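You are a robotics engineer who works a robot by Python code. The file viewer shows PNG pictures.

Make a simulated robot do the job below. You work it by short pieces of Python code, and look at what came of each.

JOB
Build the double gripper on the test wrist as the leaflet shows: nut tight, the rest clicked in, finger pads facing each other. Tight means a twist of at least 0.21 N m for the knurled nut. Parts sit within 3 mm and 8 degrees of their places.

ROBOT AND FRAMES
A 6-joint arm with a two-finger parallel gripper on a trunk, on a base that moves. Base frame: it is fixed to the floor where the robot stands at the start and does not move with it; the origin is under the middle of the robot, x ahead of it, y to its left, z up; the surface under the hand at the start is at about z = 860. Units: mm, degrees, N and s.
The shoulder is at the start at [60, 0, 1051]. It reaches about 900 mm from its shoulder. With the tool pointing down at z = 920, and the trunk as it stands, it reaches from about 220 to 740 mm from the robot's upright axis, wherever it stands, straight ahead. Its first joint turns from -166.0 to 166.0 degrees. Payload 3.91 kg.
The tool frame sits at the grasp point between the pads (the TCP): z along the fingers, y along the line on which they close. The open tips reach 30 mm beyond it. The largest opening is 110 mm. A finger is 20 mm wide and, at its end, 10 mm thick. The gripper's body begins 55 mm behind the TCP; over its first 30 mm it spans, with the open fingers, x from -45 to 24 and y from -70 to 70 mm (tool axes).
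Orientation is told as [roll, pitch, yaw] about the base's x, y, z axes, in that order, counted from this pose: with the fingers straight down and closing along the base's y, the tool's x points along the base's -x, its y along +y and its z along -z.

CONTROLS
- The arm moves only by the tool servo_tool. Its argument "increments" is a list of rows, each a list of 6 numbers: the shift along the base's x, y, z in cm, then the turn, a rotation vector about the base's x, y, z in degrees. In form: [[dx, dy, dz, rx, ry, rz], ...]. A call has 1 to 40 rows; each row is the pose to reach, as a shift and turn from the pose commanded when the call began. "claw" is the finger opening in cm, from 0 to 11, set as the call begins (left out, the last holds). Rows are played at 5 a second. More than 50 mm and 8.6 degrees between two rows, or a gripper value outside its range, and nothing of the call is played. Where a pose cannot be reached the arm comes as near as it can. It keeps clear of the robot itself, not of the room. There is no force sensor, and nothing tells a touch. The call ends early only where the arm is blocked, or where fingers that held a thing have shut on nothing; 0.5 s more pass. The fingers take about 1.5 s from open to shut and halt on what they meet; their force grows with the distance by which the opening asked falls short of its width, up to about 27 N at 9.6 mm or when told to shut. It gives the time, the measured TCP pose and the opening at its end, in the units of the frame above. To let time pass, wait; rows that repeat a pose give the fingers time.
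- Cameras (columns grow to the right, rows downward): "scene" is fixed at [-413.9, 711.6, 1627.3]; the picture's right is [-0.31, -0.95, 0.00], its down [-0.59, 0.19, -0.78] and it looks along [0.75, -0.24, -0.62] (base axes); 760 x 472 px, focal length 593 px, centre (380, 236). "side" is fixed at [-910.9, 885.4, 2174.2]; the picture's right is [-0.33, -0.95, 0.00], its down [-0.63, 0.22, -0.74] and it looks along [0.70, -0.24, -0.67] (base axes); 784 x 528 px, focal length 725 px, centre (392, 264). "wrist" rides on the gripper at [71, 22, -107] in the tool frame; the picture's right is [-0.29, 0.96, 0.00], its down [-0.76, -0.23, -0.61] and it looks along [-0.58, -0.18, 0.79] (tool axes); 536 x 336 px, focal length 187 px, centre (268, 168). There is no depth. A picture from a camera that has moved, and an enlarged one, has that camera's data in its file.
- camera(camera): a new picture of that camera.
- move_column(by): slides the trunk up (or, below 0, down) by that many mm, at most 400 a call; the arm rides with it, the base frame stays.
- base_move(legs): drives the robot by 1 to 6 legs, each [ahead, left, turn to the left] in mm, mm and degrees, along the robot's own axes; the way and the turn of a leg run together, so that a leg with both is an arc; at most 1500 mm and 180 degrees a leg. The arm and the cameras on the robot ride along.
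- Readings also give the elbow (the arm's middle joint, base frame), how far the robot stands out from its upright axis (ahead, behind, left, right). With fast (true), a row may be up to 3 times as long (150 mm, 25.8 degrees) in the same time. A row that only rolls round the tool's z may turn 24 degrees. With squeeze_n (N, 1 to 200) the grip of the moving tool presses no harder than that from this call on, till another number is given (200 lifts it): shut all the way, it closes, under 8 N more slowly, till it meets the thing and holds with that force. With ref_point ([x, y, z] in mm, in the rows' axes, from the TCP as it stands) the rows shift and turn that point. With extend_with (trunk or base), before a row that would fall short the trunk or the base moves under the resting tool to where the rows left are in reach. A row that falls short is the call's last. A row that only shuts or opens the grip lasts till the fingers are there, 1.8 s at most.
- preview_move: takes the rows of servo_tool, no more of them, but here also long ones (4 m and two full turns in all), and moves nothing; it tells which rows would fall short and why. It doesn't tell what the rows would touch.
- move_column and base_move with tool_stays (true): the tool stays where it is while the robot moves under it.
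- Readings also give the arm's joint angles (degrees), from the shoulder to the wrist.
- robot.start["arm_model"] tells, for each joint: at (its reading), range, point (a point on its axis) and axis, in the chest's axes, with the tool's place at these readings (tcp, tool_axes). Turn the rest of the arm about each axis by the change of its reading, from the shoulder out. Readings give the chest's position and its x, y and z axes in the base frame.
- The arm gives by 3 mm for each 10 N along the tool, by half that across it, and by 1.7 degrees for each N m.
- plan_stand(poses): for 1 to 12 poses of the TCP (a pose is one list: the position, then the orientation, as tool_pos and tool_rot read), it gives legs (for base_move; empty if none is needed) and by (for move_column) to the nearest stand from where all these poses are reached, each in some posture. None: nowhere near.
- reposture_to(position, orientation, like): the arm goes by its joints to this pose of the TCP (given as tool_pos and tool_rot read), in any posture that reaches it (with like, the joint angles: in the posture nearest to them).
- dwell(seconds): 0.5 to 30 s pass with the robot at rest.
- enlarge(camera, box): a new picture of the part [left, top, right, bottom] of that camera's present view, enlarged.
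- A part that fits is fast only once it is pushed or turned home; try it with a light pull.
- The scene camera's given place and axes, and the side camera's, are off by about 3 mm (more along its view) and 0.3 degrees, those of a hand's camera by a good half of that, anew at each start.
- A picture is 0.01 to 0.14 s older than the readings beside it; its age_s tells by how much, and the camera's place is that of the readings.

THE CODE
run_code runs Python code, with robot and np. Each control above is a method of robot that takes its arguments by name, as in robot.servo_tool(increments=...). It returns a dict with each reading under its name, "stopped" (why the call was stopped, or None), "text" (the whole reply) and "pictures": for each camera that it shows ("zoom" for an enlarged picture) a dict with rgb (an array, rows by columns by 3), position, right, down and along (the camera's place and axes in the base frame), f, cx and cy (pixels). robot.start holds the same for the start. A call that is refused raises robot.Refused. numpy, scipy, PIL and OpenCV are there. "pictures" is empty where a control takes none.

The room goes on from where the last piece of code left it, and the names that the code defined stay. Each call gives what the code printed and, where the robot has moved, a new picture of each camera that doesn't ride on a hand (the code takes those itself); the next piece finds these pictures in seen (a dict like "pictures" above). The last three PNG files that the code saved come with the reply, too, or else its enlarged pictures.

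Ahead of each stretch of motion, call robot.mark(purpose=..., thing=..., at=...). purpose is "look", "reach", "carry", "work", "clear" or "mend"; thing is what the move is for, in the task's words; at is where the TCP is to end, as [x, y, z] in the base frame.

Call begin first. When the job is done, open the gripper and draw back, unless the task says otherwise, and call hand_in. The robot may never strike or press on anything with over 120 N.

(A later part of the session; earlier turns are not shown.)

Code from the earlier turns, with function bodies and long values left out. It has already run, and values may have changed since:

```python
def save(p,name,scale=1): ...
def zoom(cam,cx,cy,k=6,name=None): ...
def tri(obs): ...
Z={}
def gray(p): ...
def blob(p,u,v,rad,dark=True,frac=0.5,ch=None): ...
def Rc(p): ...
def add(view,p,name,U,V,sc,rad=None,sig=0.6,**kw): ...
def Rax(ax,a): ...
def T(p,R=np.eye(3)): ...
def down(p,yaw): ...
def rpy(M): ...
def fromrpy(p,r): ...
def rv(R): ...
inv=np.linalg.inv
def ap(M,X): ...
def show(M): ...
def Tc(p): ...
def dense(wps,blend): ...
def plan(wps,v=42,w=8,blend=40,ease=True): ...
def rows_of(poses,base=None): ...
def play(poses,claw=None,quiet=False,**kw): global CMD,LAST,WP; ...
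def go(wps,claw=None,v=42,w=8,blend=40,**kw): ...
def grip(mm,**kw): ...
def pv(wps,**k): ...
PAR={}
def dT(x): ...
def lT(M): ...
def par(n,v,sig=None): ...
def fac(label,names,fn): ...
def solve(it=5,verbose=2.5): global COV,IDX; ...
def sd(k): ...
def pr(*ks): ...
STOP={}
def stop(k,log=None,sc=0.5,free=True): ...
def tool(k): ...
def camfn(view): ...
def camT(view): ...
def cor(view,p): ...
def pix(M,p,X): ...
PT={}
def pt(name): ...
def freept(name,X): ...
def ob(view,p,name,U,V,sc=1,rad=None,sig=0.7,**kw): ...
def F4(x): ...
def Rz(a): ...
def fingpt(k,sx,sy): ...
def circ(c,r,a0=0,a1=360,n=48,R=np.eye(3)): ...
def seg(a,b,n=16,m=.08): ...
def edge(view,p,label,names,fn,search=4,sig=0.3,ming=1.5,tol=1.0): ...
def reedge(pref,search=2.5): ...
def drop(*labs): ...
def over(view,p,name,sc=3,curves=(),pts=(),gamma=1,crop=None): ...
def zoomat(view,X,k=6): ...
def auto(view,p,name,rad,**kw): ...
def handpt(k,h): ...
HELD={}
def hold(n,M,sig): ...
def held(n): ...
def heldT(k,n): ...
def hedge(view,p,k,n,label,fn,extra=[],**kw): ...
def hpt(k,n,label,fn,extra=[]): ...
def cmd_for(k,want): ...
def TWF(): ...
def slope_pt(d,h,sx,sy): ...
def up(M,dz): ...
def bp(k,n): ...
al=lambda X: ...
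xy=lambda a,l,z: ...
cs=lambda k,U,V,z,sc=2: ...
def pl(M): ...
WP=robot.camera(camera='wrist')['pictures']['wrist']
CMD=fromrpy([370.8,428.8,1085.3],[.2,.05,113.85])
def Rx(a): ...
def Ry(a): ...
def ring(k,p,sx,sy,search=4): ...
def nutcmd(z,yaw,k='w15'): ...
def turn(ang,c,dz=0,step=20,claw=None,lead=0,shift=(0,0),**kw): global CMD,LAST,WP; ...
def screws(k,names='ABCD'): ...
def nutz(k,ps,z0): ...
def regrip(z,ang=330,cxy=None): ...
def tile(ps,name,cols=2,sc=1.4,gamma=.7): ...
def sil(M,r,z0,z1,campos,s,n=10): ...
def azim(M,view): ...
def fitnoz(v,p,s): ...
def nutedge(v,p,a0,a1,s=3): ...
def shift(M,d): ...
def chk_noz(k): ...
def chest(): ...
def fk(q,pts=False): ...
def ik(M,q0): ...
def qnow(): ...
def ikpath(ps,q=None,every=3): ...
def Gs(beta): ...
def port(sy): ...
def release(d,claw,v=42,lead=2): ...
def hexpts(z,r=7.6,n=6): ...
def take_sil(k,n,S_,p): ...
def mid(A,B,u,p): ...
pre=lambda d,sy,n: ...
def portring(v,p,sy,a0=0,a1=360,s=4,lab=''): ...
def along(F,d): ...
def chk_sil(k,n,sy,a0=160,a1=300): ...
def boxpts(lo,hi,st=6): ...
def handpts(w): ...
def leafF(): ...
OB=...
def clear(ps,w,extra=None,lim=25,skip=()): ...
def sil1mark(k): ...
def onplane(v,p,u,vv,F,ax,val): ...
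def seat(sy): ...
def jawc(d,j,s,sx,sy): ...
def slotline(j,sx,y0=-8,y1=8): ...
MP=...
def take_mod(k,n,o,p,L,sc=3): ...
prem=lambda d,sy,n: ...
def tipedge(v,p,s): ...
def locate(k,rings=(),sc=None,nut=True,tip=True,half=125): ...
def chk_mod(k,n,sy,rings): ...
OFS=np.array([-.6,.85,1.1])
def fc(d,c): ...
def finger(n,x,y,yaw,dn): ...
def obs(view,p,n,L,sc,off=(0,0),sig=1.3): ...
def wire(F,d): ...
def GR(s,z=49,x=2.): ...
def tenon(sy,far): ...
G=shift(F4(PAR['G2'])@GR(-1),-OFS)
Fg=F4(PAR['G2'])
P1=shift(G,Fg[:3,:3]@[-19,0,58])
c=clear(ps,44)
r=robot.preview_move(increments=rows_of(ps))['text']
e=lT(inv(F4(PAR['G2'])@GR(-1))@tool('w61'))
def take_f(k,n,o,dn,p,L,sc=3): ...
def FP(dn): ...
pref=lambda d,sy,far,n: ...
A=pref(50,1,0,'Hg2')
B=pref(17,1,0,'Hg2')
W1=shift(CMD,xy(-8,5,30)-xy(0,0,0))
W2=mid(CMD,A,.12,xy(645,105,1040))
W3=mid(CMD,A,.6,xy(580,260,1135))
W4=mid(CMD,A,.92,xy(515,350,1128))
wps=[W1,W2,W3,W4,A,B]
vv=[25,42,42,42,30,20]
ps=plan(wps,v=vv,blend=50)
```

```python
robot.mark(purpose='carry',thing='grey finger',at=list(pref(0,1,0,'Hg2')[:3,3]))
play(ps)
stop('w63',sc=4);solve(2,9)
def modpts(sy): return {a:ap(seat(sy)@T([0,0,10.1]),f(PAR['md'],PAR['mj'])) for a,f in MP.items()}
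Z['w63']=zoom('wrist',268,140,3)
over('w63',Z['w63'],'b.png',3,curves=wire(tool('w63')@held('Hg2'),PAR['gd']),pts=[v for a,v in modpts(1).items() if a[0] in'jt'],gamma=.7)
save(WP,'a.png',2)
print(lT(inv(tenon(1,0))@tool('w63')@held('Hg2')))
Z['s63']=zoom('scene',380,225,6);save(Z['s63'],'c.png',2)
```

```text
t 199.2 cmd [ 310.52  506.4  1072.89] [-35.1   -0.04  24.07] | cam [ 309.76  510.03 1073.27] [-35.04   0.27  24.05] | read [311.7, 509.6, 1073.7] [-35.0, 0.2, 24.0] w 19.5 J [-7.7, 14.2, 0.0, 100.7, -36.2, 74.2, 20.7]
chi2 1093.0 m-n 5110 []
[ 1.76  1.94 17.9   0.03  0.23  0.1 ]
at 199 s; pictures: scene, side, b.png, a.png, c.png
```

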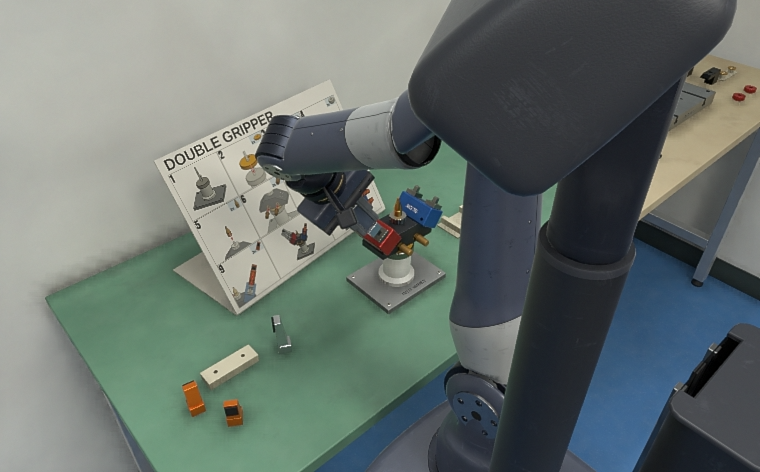

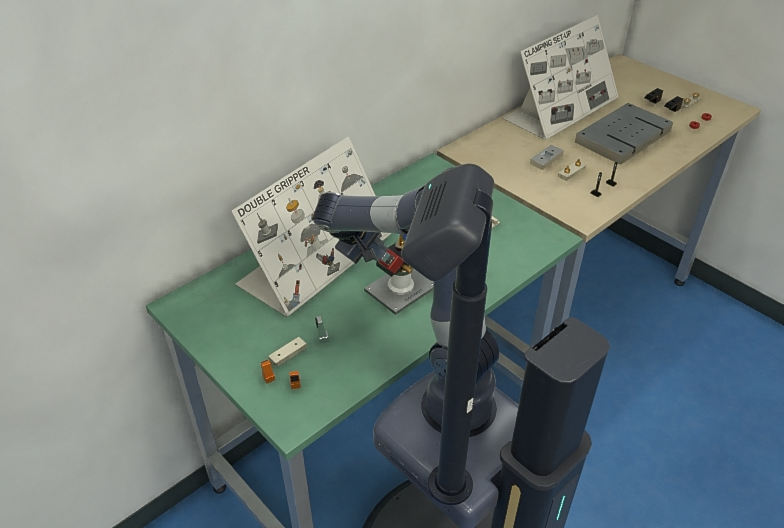

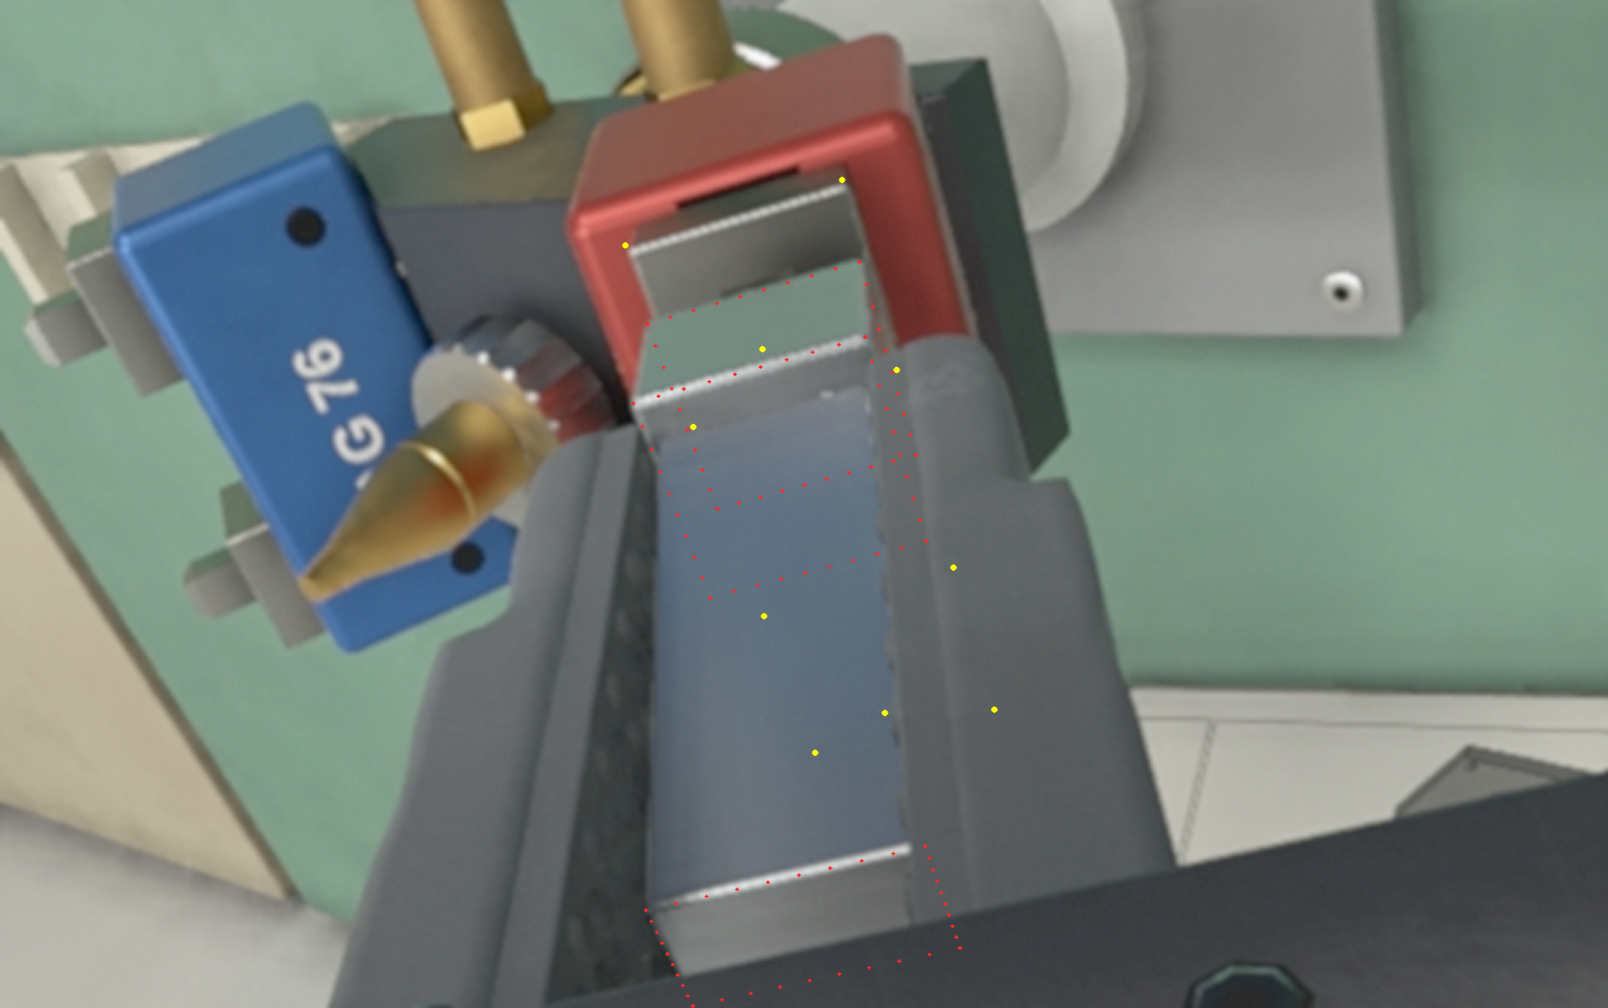

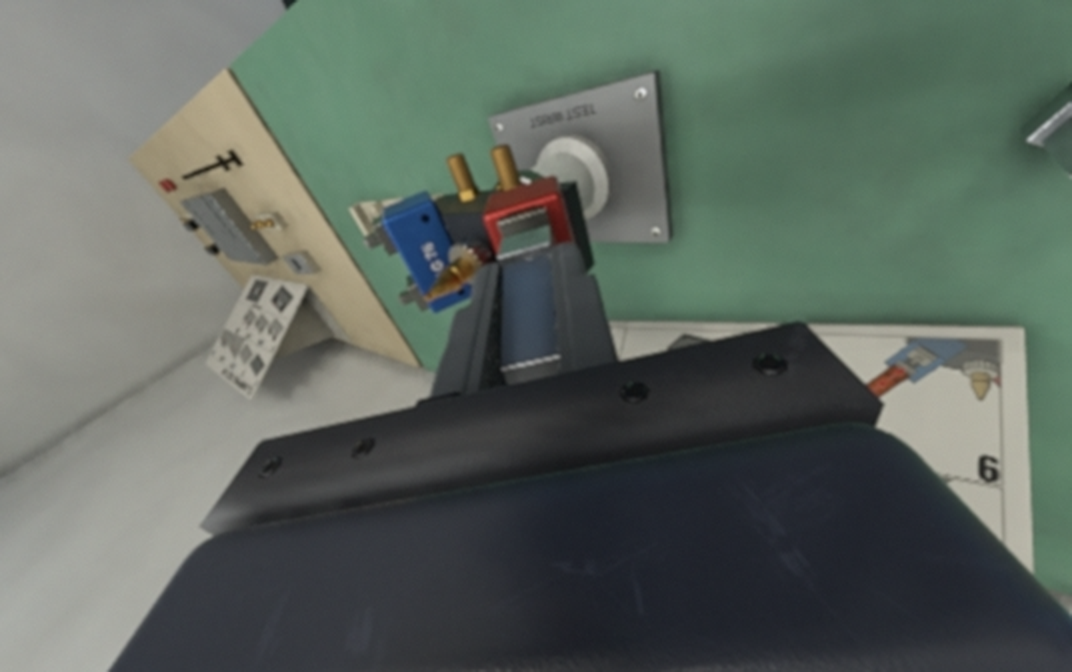

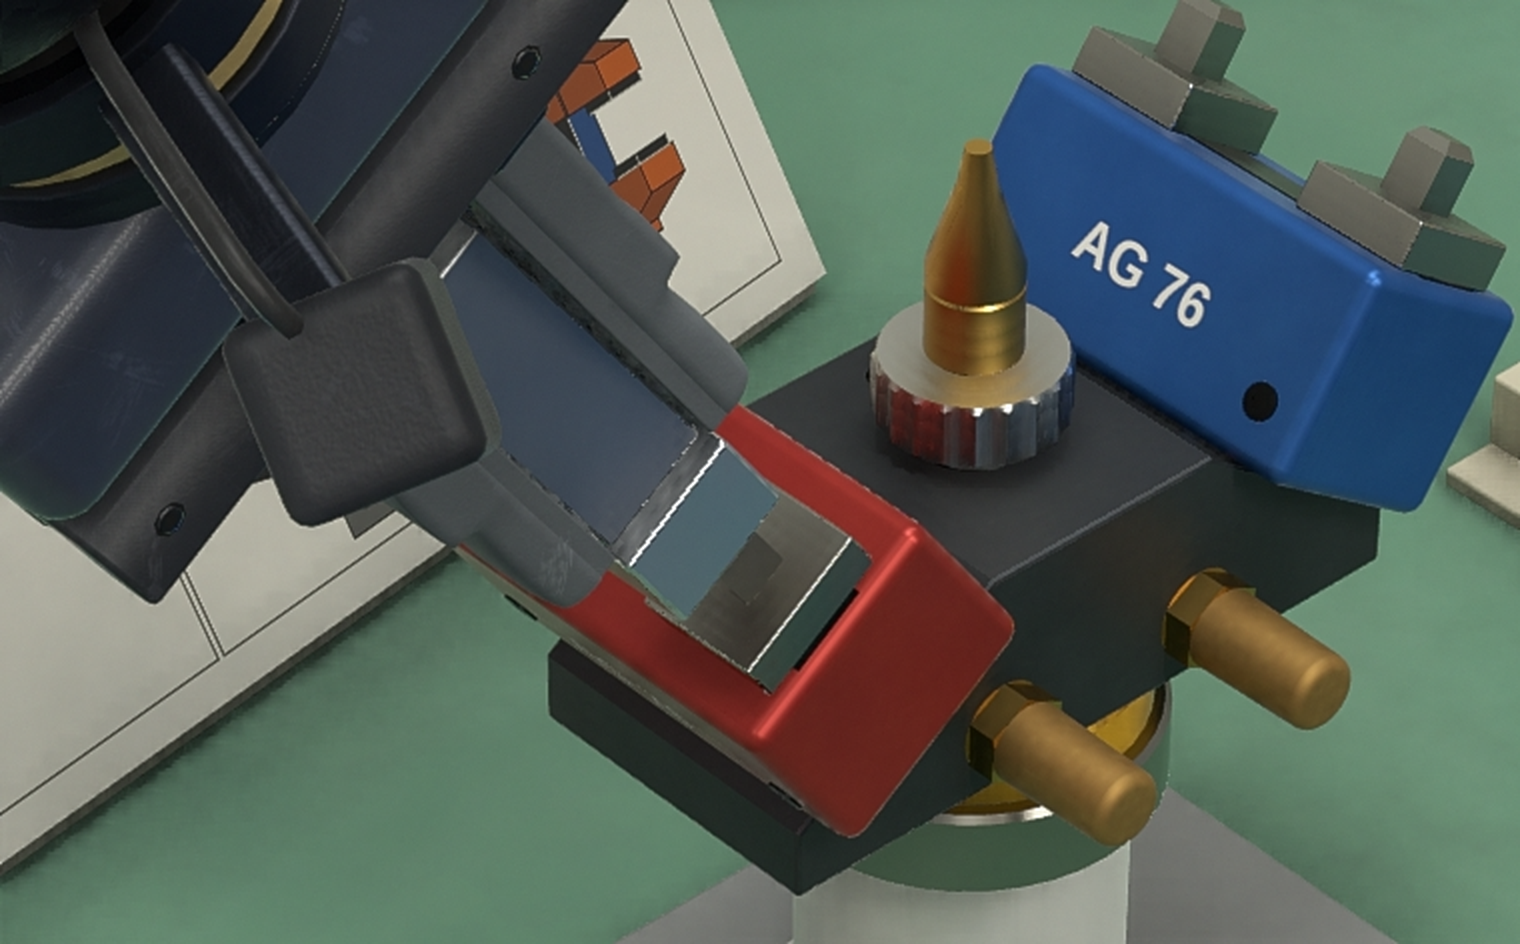

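```python
SM={1:seat(1)@T([0,0,10.1]),-1:seat(-1)@T([0,0,9.95])}
MN_={1:'MR',-1:'MB'}
for sy,n in MN_.items():
    par(n,np.zeros(6),[.5,.5,.5,.2,.2,.2])
    fac(n+' seat',[n,'BK','bd','bh'],lambda x,b,d,h,sy=sy:lT(inv(F4(b)@T(slope_pt(d,h,0,sy),Rx(-35*sy)@Rz(90*sy))@T([0,0,10.05]))@SM[sy]@dT(x))/[.2,.2,.2,.2,.2,.3])
    for a,f in MP.items(): PT[n+a]=([n,'md','mj'],lambda x,d,j,f=f,sy=sy:ap(SM[sy]@dT(x),f(d,j)))
def tenon(sy,far):
    s=(-1 if far else 1)*sy
    return SM[sy]@dT(PAR[MN_[sy]])@T([0,s*PAR['md'][2],PAR['mj'][4]],Rz(-90*s))
def near(view,p,names,L,sc,sig=.8,rad=None):
    for U,V in L:
        ds=[np.linalg.norm(pix(camT(view),p,pt(n))*sc-[U,V]) for n in names];i=int(np.argmin(ds));print(names[i],round(ds[i],1),end='; ')
        ob(view,p,names[i],U,V,sc,rad,sig=sig)
    print()
JC=[n+a for n in('MR','MB') for a in MP if a[0]=='j'];SC=[n+a for n in('MR','MB') for a in'1234']
def upS(n): # the screws on the side that faces the nut
    return sorted([n+a for a in'1234'],key=lambda a:-pt(a)[2])[:2]
SCU=upS('MR')+upS('MB')
screws('w63','ABCD') if 0 else None
near('w60',Z['w60_m'],JC,[(356,624),(615,545),(714,807),(472,876),(943,445),(1228,359),(1288,647),(1021,721)],3)
near('w60',Z['w60_m'],SCU,[(439,362),(1082,153)],3,.5)
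near('w63',Z['w63'],JC,[(629,252),(848,186)],3,.5)
near('w63',Z['w63'],SCU,[(305,227),(467,557)],3,.4)
near('scene',Z['s63'],JC,[(852,536),(748,671),(1193,83),(1092,26),(1422,221),(1316,161),(1506,247),(1277,108)],2,.8)
near('scene',Z['s63'],SCU,[(1260,401)],2,.5)
def fobs(view,p,k,n,dn,L,sc,sig=.8):
    for c,U,V in L: ob(view,p,hpt(k,n,c,lambda d,c=c:fc(d,c),[dn]),U,V,sc,sig=sig)
fobs('scene',Z['s63'],'w63','Hg2','gd',[('f--',725,441),('f-+',630,567),('b--',779,496),('b-+',685,621)],2,1)
fobs('w63',Z['w63'],'w63','Hg2','gd',[('b--',648,323),('b-+',862,260),('f--',632,404),('f-+',867,338)],3)
solve(2)
for c in 'ABCD': print(c,pix(camT('w63'),WP,pt(c))*2)
print(lT(inv(tenon(1,0))@tool('w63')@held('Hg2')))
```

```text
MBj-1,-1,-1 0.4; MBj-1,-1,1 0.2; MBj-1,1,1 1.0; MBj-1,1,-1 1.1; MBj1,-1,-1 0.5; MBj1,-1,1 1.8; MBj1,1,1 1.4; MBj1,1,-1 0.2; 
MB2 1.2; MB1 0.1; 
MRj1,-1,1 7.5; MRj1,1,1 8.4; 
MB2 2.3; MB1 1.3; 
MRj1,-1,1 4.2; MRj1,1,1 3.9; MBj1,-1,-1 5.9; MBj1,-1,1 2.8; MBj-1,-1,-1 5.5; MBj-1,-1,1 2.1; MBj-1,1,-1 3.9; MBj1,1,-1 6.7; 
MB2 1.7; 
chi2 1124.5 m-n 5184 [('w24 cam', array([ 0.5, -0.8, -2.5, -0.7,  0. , -0.2])), ('w6:G1b--', array([-3.1,  0.1]))]
A [655.62 233.14]
B [640.14  94.13]
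C [497.94 127.94]
D [531.83 233.66]
[ 1.21  1.67 17.18  0.05  0.15  0.15]
at 199 s; pictures: none, as the robot has not moved
```

```python
screws('w63','ABC');solve(2)
def stat(k,n,sy,far):
    F=tenon(sy,far);e=lT(inv(F)@tool(k)@held(n));C=STOP[k]['T'];o=F[:3,:3].T@((tool(k)@held(n))[:3,3]-(C@held(n))[:3,3]);print('in tenon',e,'off',o,'typ',F[:3,:3].T@OFS);return e,o
e,o=stat('w63','Hg2',1,0)
F=tenon(1,0)
for i in range(44,64):
    k=f'w{i}'
    if k in STOP:
        A_=tool(k);C=STOP[k]['T'];print(k,al(C[:3,3]).round(),(F[:3,:3].T@(A_[:3,3]-C[:3,3])).round(2),rv(A_[:3,:3]@C[:3,:3].T).round(2))
pr('MR');pr('MB');print(show(inv(held('Hg2'))))
```

```text
A [-0.7  0.5]; B [-0.7  1.2]; C [-0.4  1.1]; chi2 1126.5 m-n 5190 [('w24 cam', array([ 0.5, -0.8, -2.5, -0.7, -0. , -0.2])), ('w6:G1b--', array([-3.1,  0.1]))]
in tenon [ 1.15  1.69 17.31  0.09  0.19  0.18] off [1.2  1.77 2.29] typ [-0.2   0.21  1.49]
w44 [444. 213. 983.] [-1.53  0.59  1.64] [-0.13  0.18 -0.14]
w45 [454. 213. 982.] [-5.72 -0.34  2.69] [-0.09  0.26 -0.12]
w46 [447. 213. 983.] [1.28 0.56 1.34] [-0.09  0.38 -0.12]
w47 [549.   8. 974.] [0.06 0.24 0.56] [ 0.07  0.01 -0.03]
w48 [548.   9. 919.] [-0.6   0.52  1.93] [-0.03  0.23  0.01]
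w49 [ 513.  308. 1034.] [0.16 1.45 1.12] [0.1  0.09 0.25]
w50 [ 513.  301. 1025.] [-0.19  0.84  1.65] [0.17 0.04 0.23]
w51 [ 513.  293. 1014.] [-0.03  1.06  8.05] [0.12 0.08 0.2 ]
w52 [ 513.  298. 1022.] [-0.01  1.02 -1.69] [0.14 0.1  0.19]
w53 [ 513.  332. 1069.] [-0.2   1.67  1.79] [0.12 0.08 0.22]
w54 [ 548. -122.  974.] [ 0.86 -0.25 -1.86] [0.25 0.18 0.31]
w55 [ 548. -121.  919.] [ 0.58 -0.56  3.42] [0.23 0.19 0.04]
w56 [ 513.  156. 1035.] [-0.58 -0.39  1.81] [0.09 0.14 0.09]
w57 [ 513.  163. 1025.] [-0.33  0.45  1.17] [0.27 0.22 0.13]
w58 [ 513.  170. 1014.] [-0.51 -5.34  3.52] [0.25 0.07 0.09]
w59 [ 513.  165. 1021.] [-0.48  2.48  0.67] [0.23 0.09 0.09]
w60 [ 513.  132. 1069.] [-0.56  0.44  1.82] [0.19 0.18 0.01]
w61 [711.  47. 908.] [0.54 0.38 1.55] [ 0.08  0.32 -0.02]
w62 [711.  47. 908.] [0.47 1.44 1.22] [-0.12  0.12 -0.07]
w63 [ 490.  336. 1073.] [1.39 1.74 2.29] [-0.08  0.26 -0.02]
MR [-0.06 -0.14  0.07  0.08 -0.02  0.04] +- [0.14 0.15 0.19 0.13 0.13 0.14]
MB [-0.1   0.02  0.28 -0.05 -0.07  0.02] +- [0.12 0.1  0.12 0.09 0.11 0.1 ]
[ 0.84  0.04 48.29] [-0.17 -0.12 -0.05]
at 199 s; pictures: 541_zoom.png, 542_zoom.png, 543_zoom.png
```

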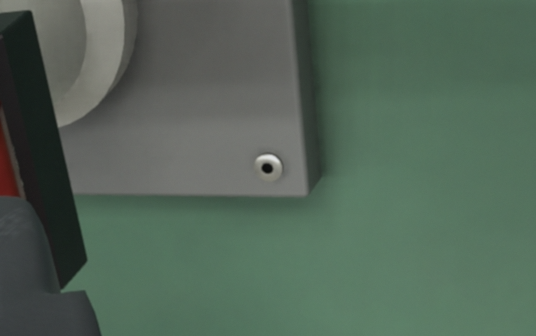

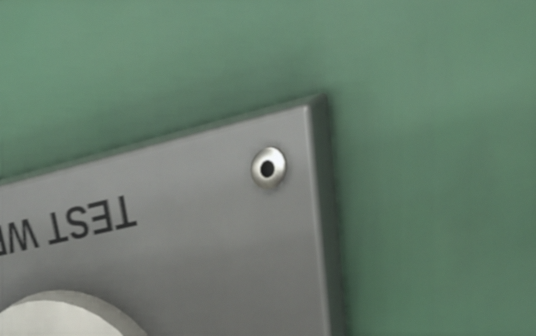

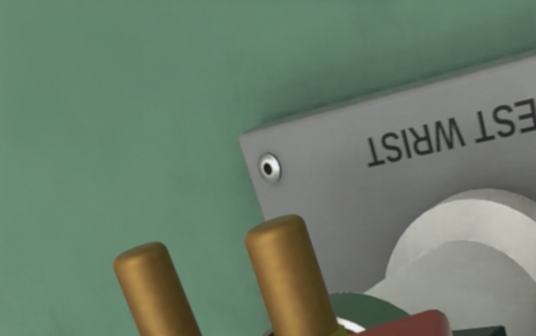

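```python
F=tenon(1,0)
go([along(F,[-0.55,-1.2,-4]),along(F,[-0.55,-1.2,-10.8])],v=4,blend=2)
stop('w64',sc=4);solve(2,9);screws('w64','ABC');solve(2,9)
def auto_sc(k,p,names):
    for n in names:
        M=camT(k);X=pt(n);u=pix(M,p,X);rad=4.2*p['f']/((X-M[:3,3])@M[:3,2])
        u2=blob(p,*u,rad);u2=blob(p,*u2,rad);print(n,(u2-u).round(1),end='; ')
        if np.linalg.norm(u2-u)<4: ob(k,p,n,*u2,1,None,sig=.4)
def jawedge(k,p,sy,far,side=-1,search=4):
    s=(-1 if far else 1)*sy
    def fn(x,d,j,a,b): return ap(SM[sy]@dT(x)@T([0,s*d[2],j[4]]),seg([a[0]*j[2],a[1]*j[3],0],[b[0]*j[2],b[1]*j[3],0],12))
    return fn
def look_f(k,n,dn,sy,far,scs):
    p=Z[k]=zoom('wrist',268,140,3)
    auto_sc(k,p,scs);solve(2,3.3)
    over(k,p,'b.png',3,curves=wire(tool(k)@held(n),PAR[dn]),pts=[pt(a) for a in JC+SCU],gamma=.7)
    Z['s'+k]=zoom('scene',380 if sy>0 else 420,225 if sy>0 else 195,6);save(Z['s'+k],'c.png',2)
    return stat(k,n,sy,far)
e,o=look_f('w64','Hg2','gd',1,0,['MB1','MB2'])
```

```text
t 200.6 cmd [ 312.92  499.61 1064.73] [-35.1   -0.04  24.07] | cam [ 312.62  499.73 1064.21] [-34.87   0.36  24.01] | read [311.6, 501.0, 1066.2] [-34.9, 0.3, 24.0] w 19.5 J [-6.3, 14.5, 0.0, 101.9, -36.7, 72.2, 20.6]
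chi2 1134.4 m-n 5202 []
A [-1.6 -3.3]; B [-1.8 -3.7]; C [-1.3 -3.2]; chi2 1138.0 m-n 5208 []
MB1 [0.6 0.2]; MB2 [ 0.2 -0.3]; chi2 1140.2 m-n 5212 []
in tenon [-0.57 -0.51  5.92  0.26  0.22  0.18] off [0.   0.77 1.7 ] typ [-0.2   0.21  1.49]
at 201 s; pictures: scene, side, b.png, c.png
```

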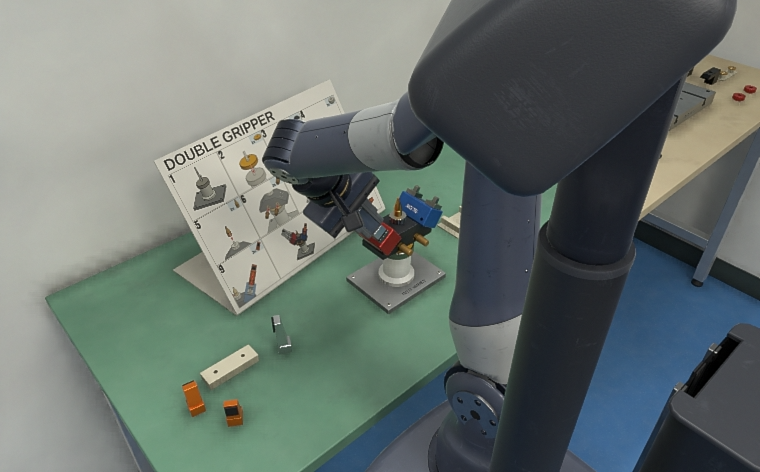

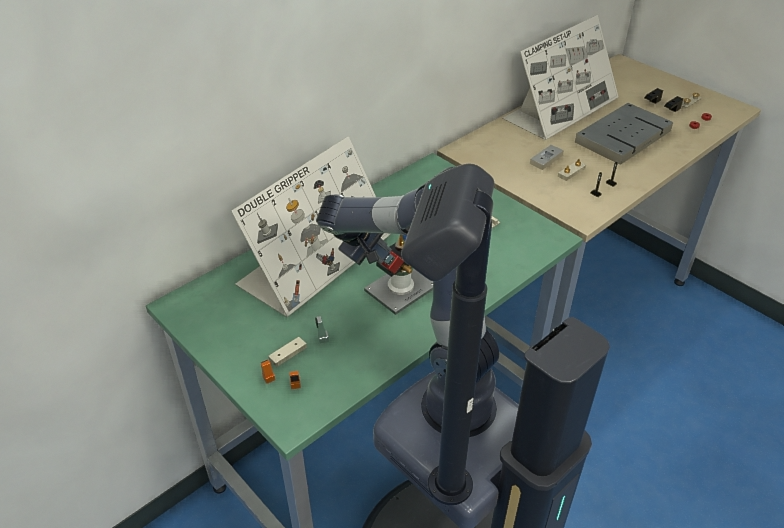

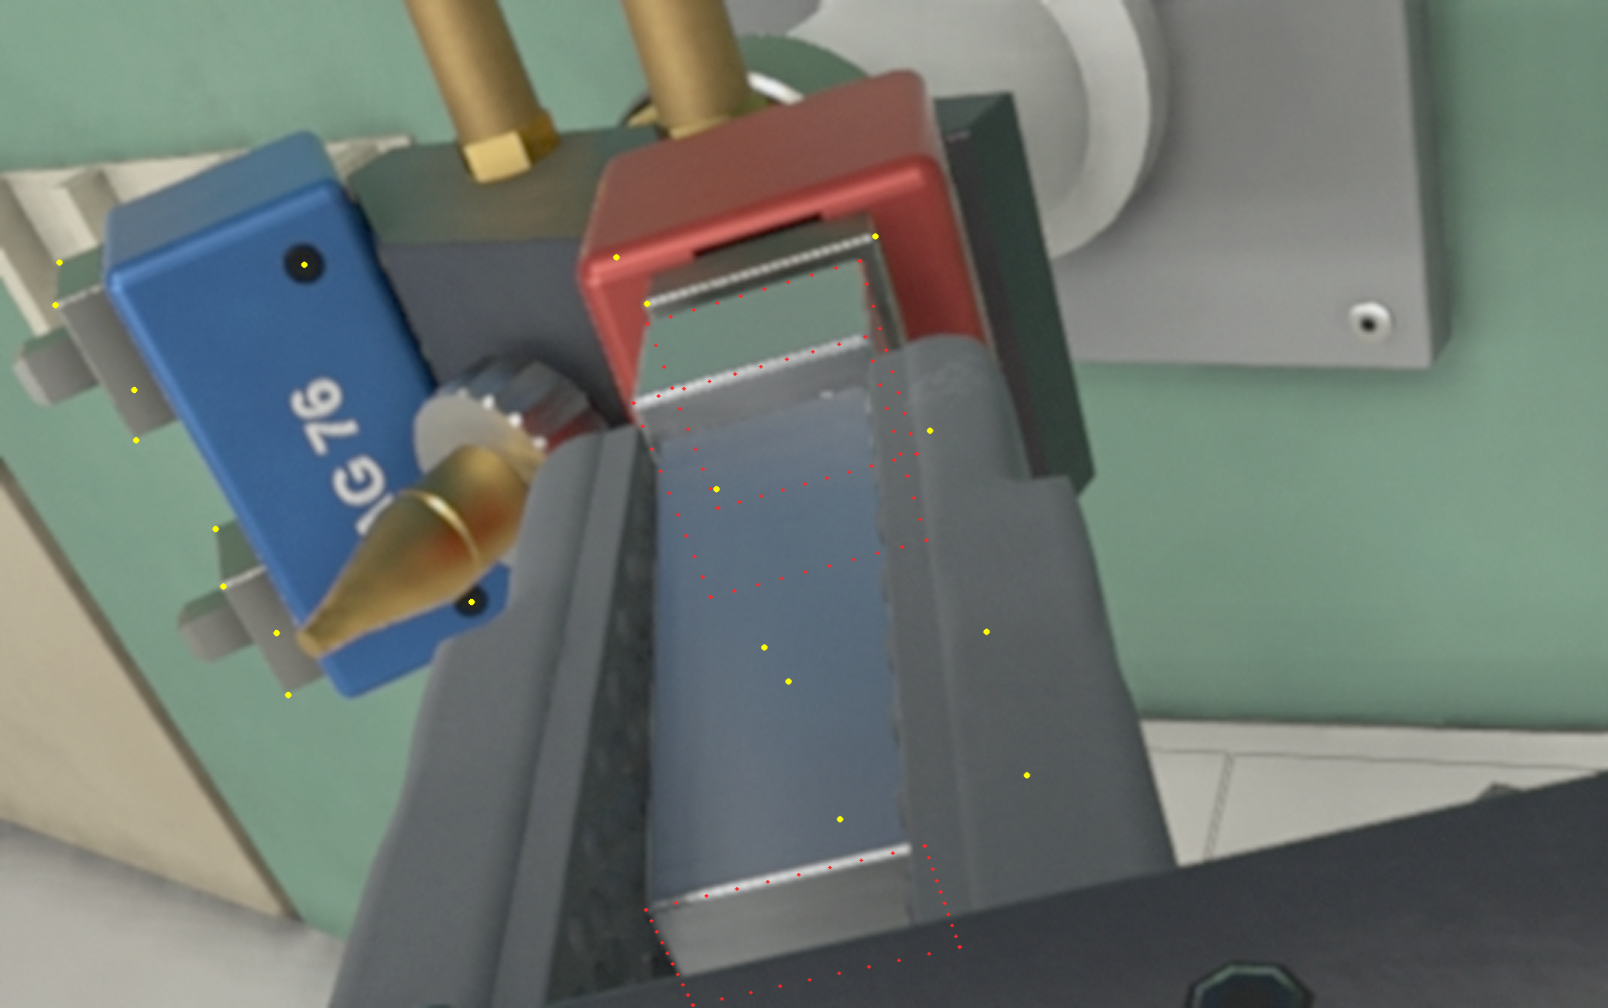

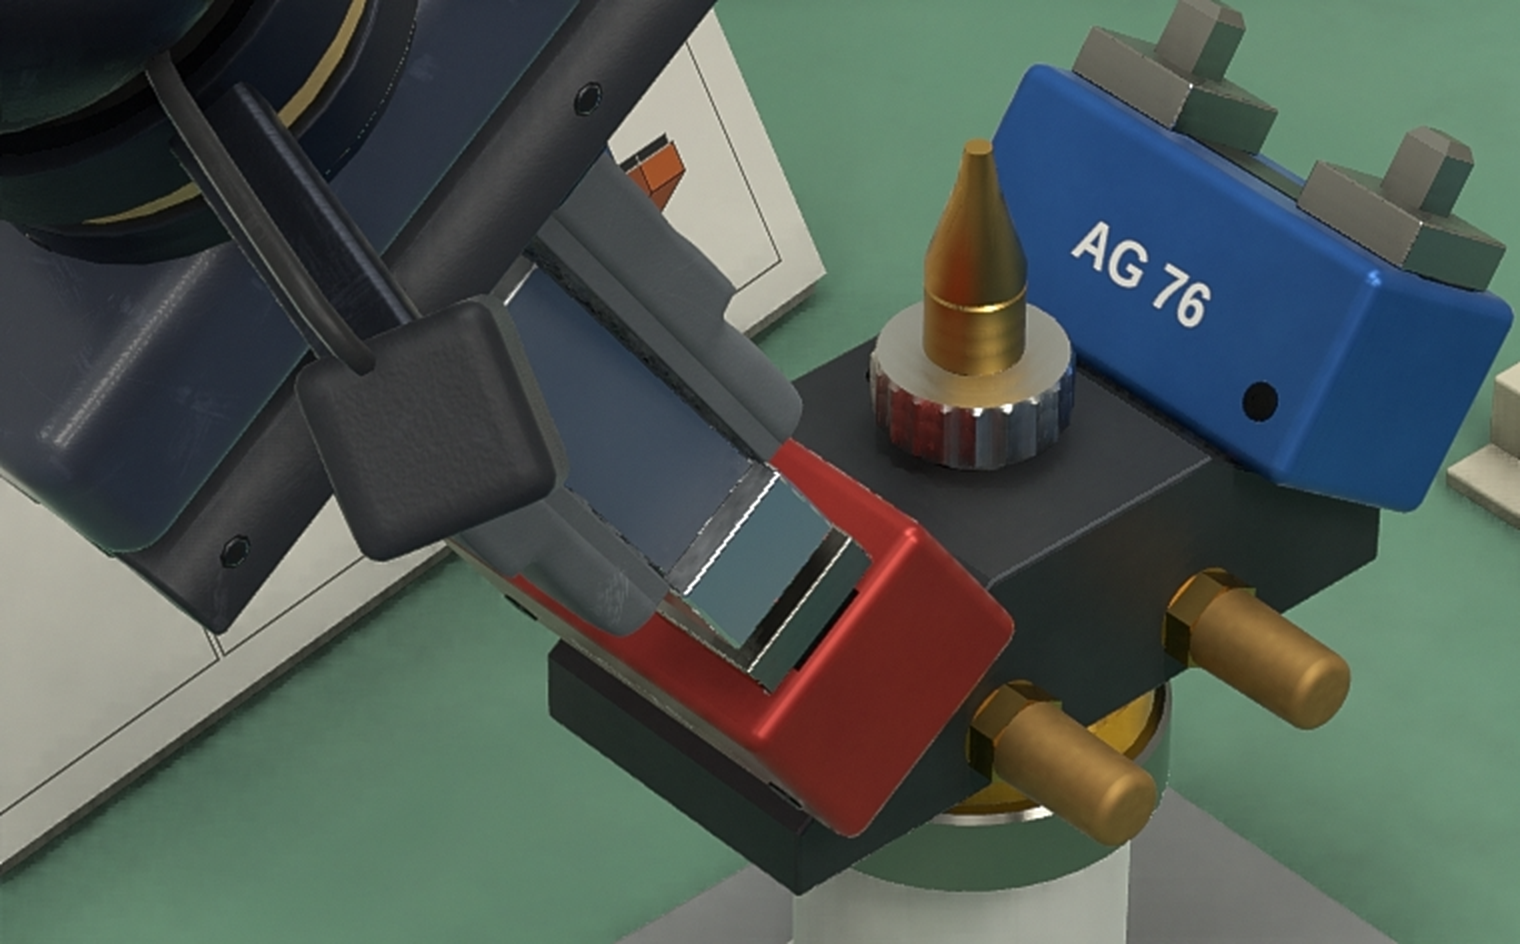

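```python
tg=along(F,[0.45,0.45,-(e[2]+5.8)])
robot.mark(purpose='work',thing='grey finger',at=list(tg[:3,3]))
go([tg],v=4)
def meas(k,n,dn,sy,far,pl,scs):
    stop(k,sc=4);solve(2,9);screws(k,pl);solve(2,9);return look_f(k,n,dn,sy,far,scs)
e,o=meas('w65','Hg2','gd',1,0,'ABC',['MB2'])
```

```text
t 201.7 cmd [ 315.9   493.99 1054.87] [-35.1   -0.04  24.07] | cam [ 314.08  498.93 1061.59] [-34.97   0.09  24.12] | read [312.8, 499.0, 1061.3] [-35.0, 0.2, 24.1] w 19.5 J [-5.8, 14.9, 0.0, 102.4, -37.0, 71.1, 20.8]
chi2 1147.5 m-n 5224 []
A [ 0.3 -0.2]; B [ 0.2 -0.2]; C [ 0.  -0.3]; chi2 1147.7 m-n 5230 []
MB2 [0.1 0.1]; chi2 1147.8 m-n 5232 []
in tenon [-0.38 -0.02  1.08  0.15  0.09  0.16] off [-0.26  0.81  8.59] typ [-0.2   0.21  1.49]
at 202 s; pictures: scene, side, b.png, c.png
```

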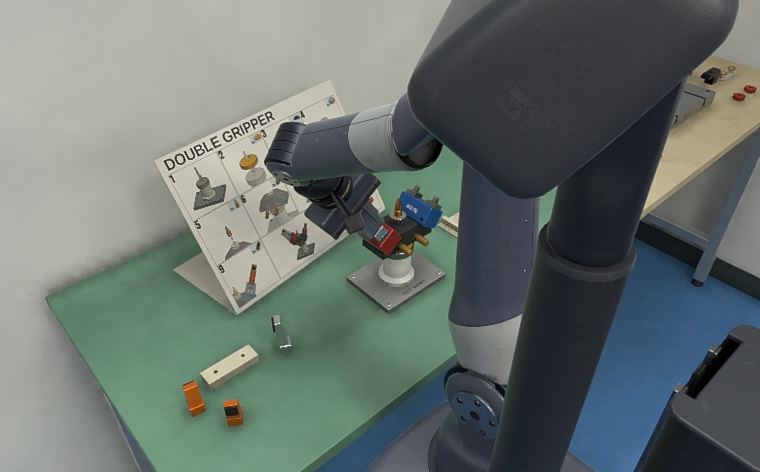

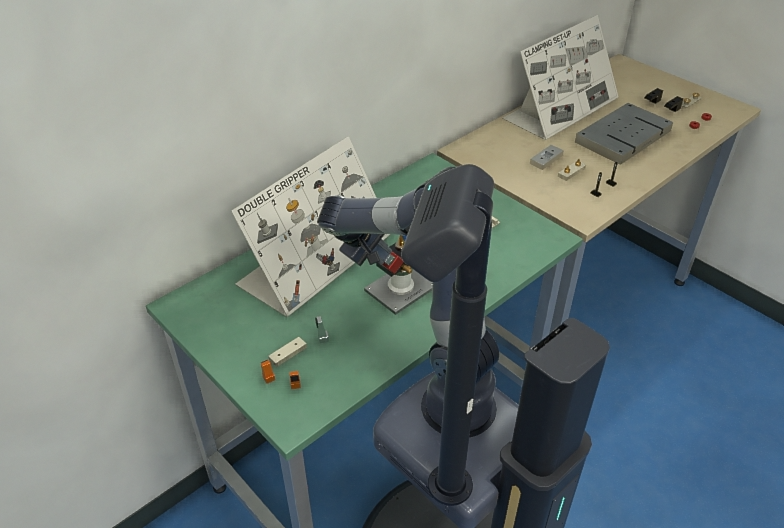

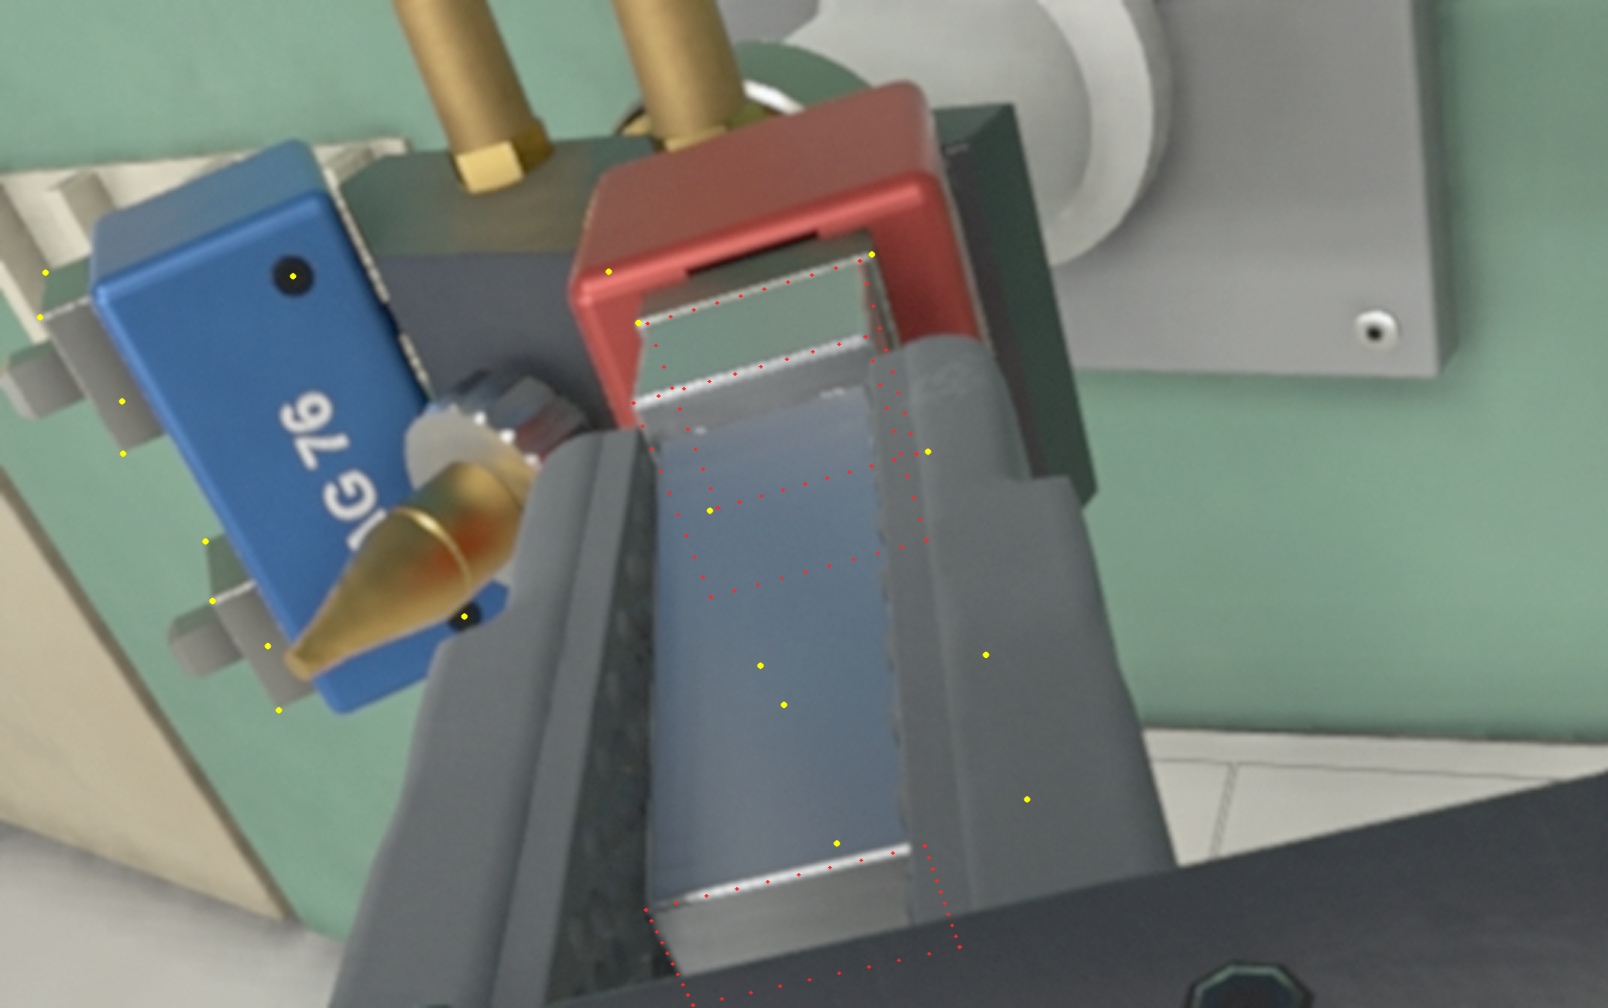

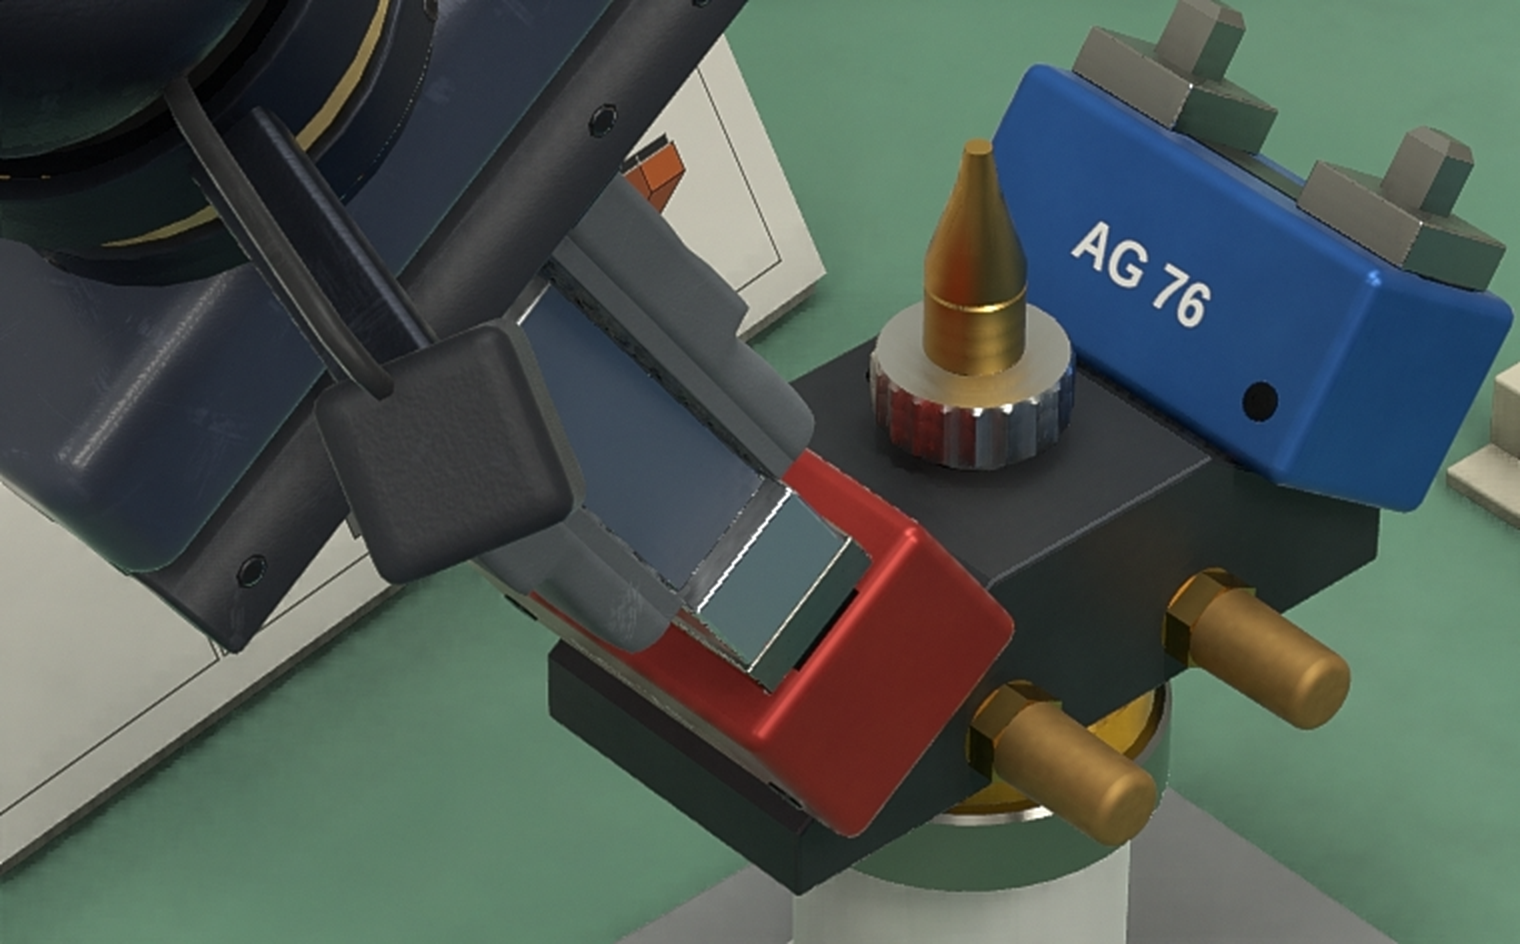

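```python
tg=along(F,[0,0,o[2]-1.7+2.3])
robot.mark(purpose='work',thing='grey finger',at=list(tg[:3,3]))
go([tg],v=4)
e,o=meas('w66','Hg2','gd',1,0,'ABC',['MB2'])
```

```text
t 202.9 cmd [ 313.77  498.8  1062.4 ] [-35.1   -0.04  24.07] | cam [ 313.47  499.93 1062.86] [-34.88   0.17  24.02] | read [314.6, 500.9, 1064.1] [-35.0, 0.3, 24.1] w 19.5 J [-6.1, 14.8, 0.0, 102.2, -36.8, 71.7, 20.7]
chi2 1152.8 m-n 5244 []
A [1.6 4.3]; B [1.7 5.3]; C [1.2 4.3]; chi2 1158.7 m-n 5250 []
MB2 [0.1 0.2]; chi2 1158.9 m-n 5252 []
in tenon [-0.06 -0.35  2.92  0.18  0.23  0.17] off [0.08 0.48 1.26] typ [-0.2   0.21  1.49]
at 203 s; pictures: scene, side, b.png, c.png
```

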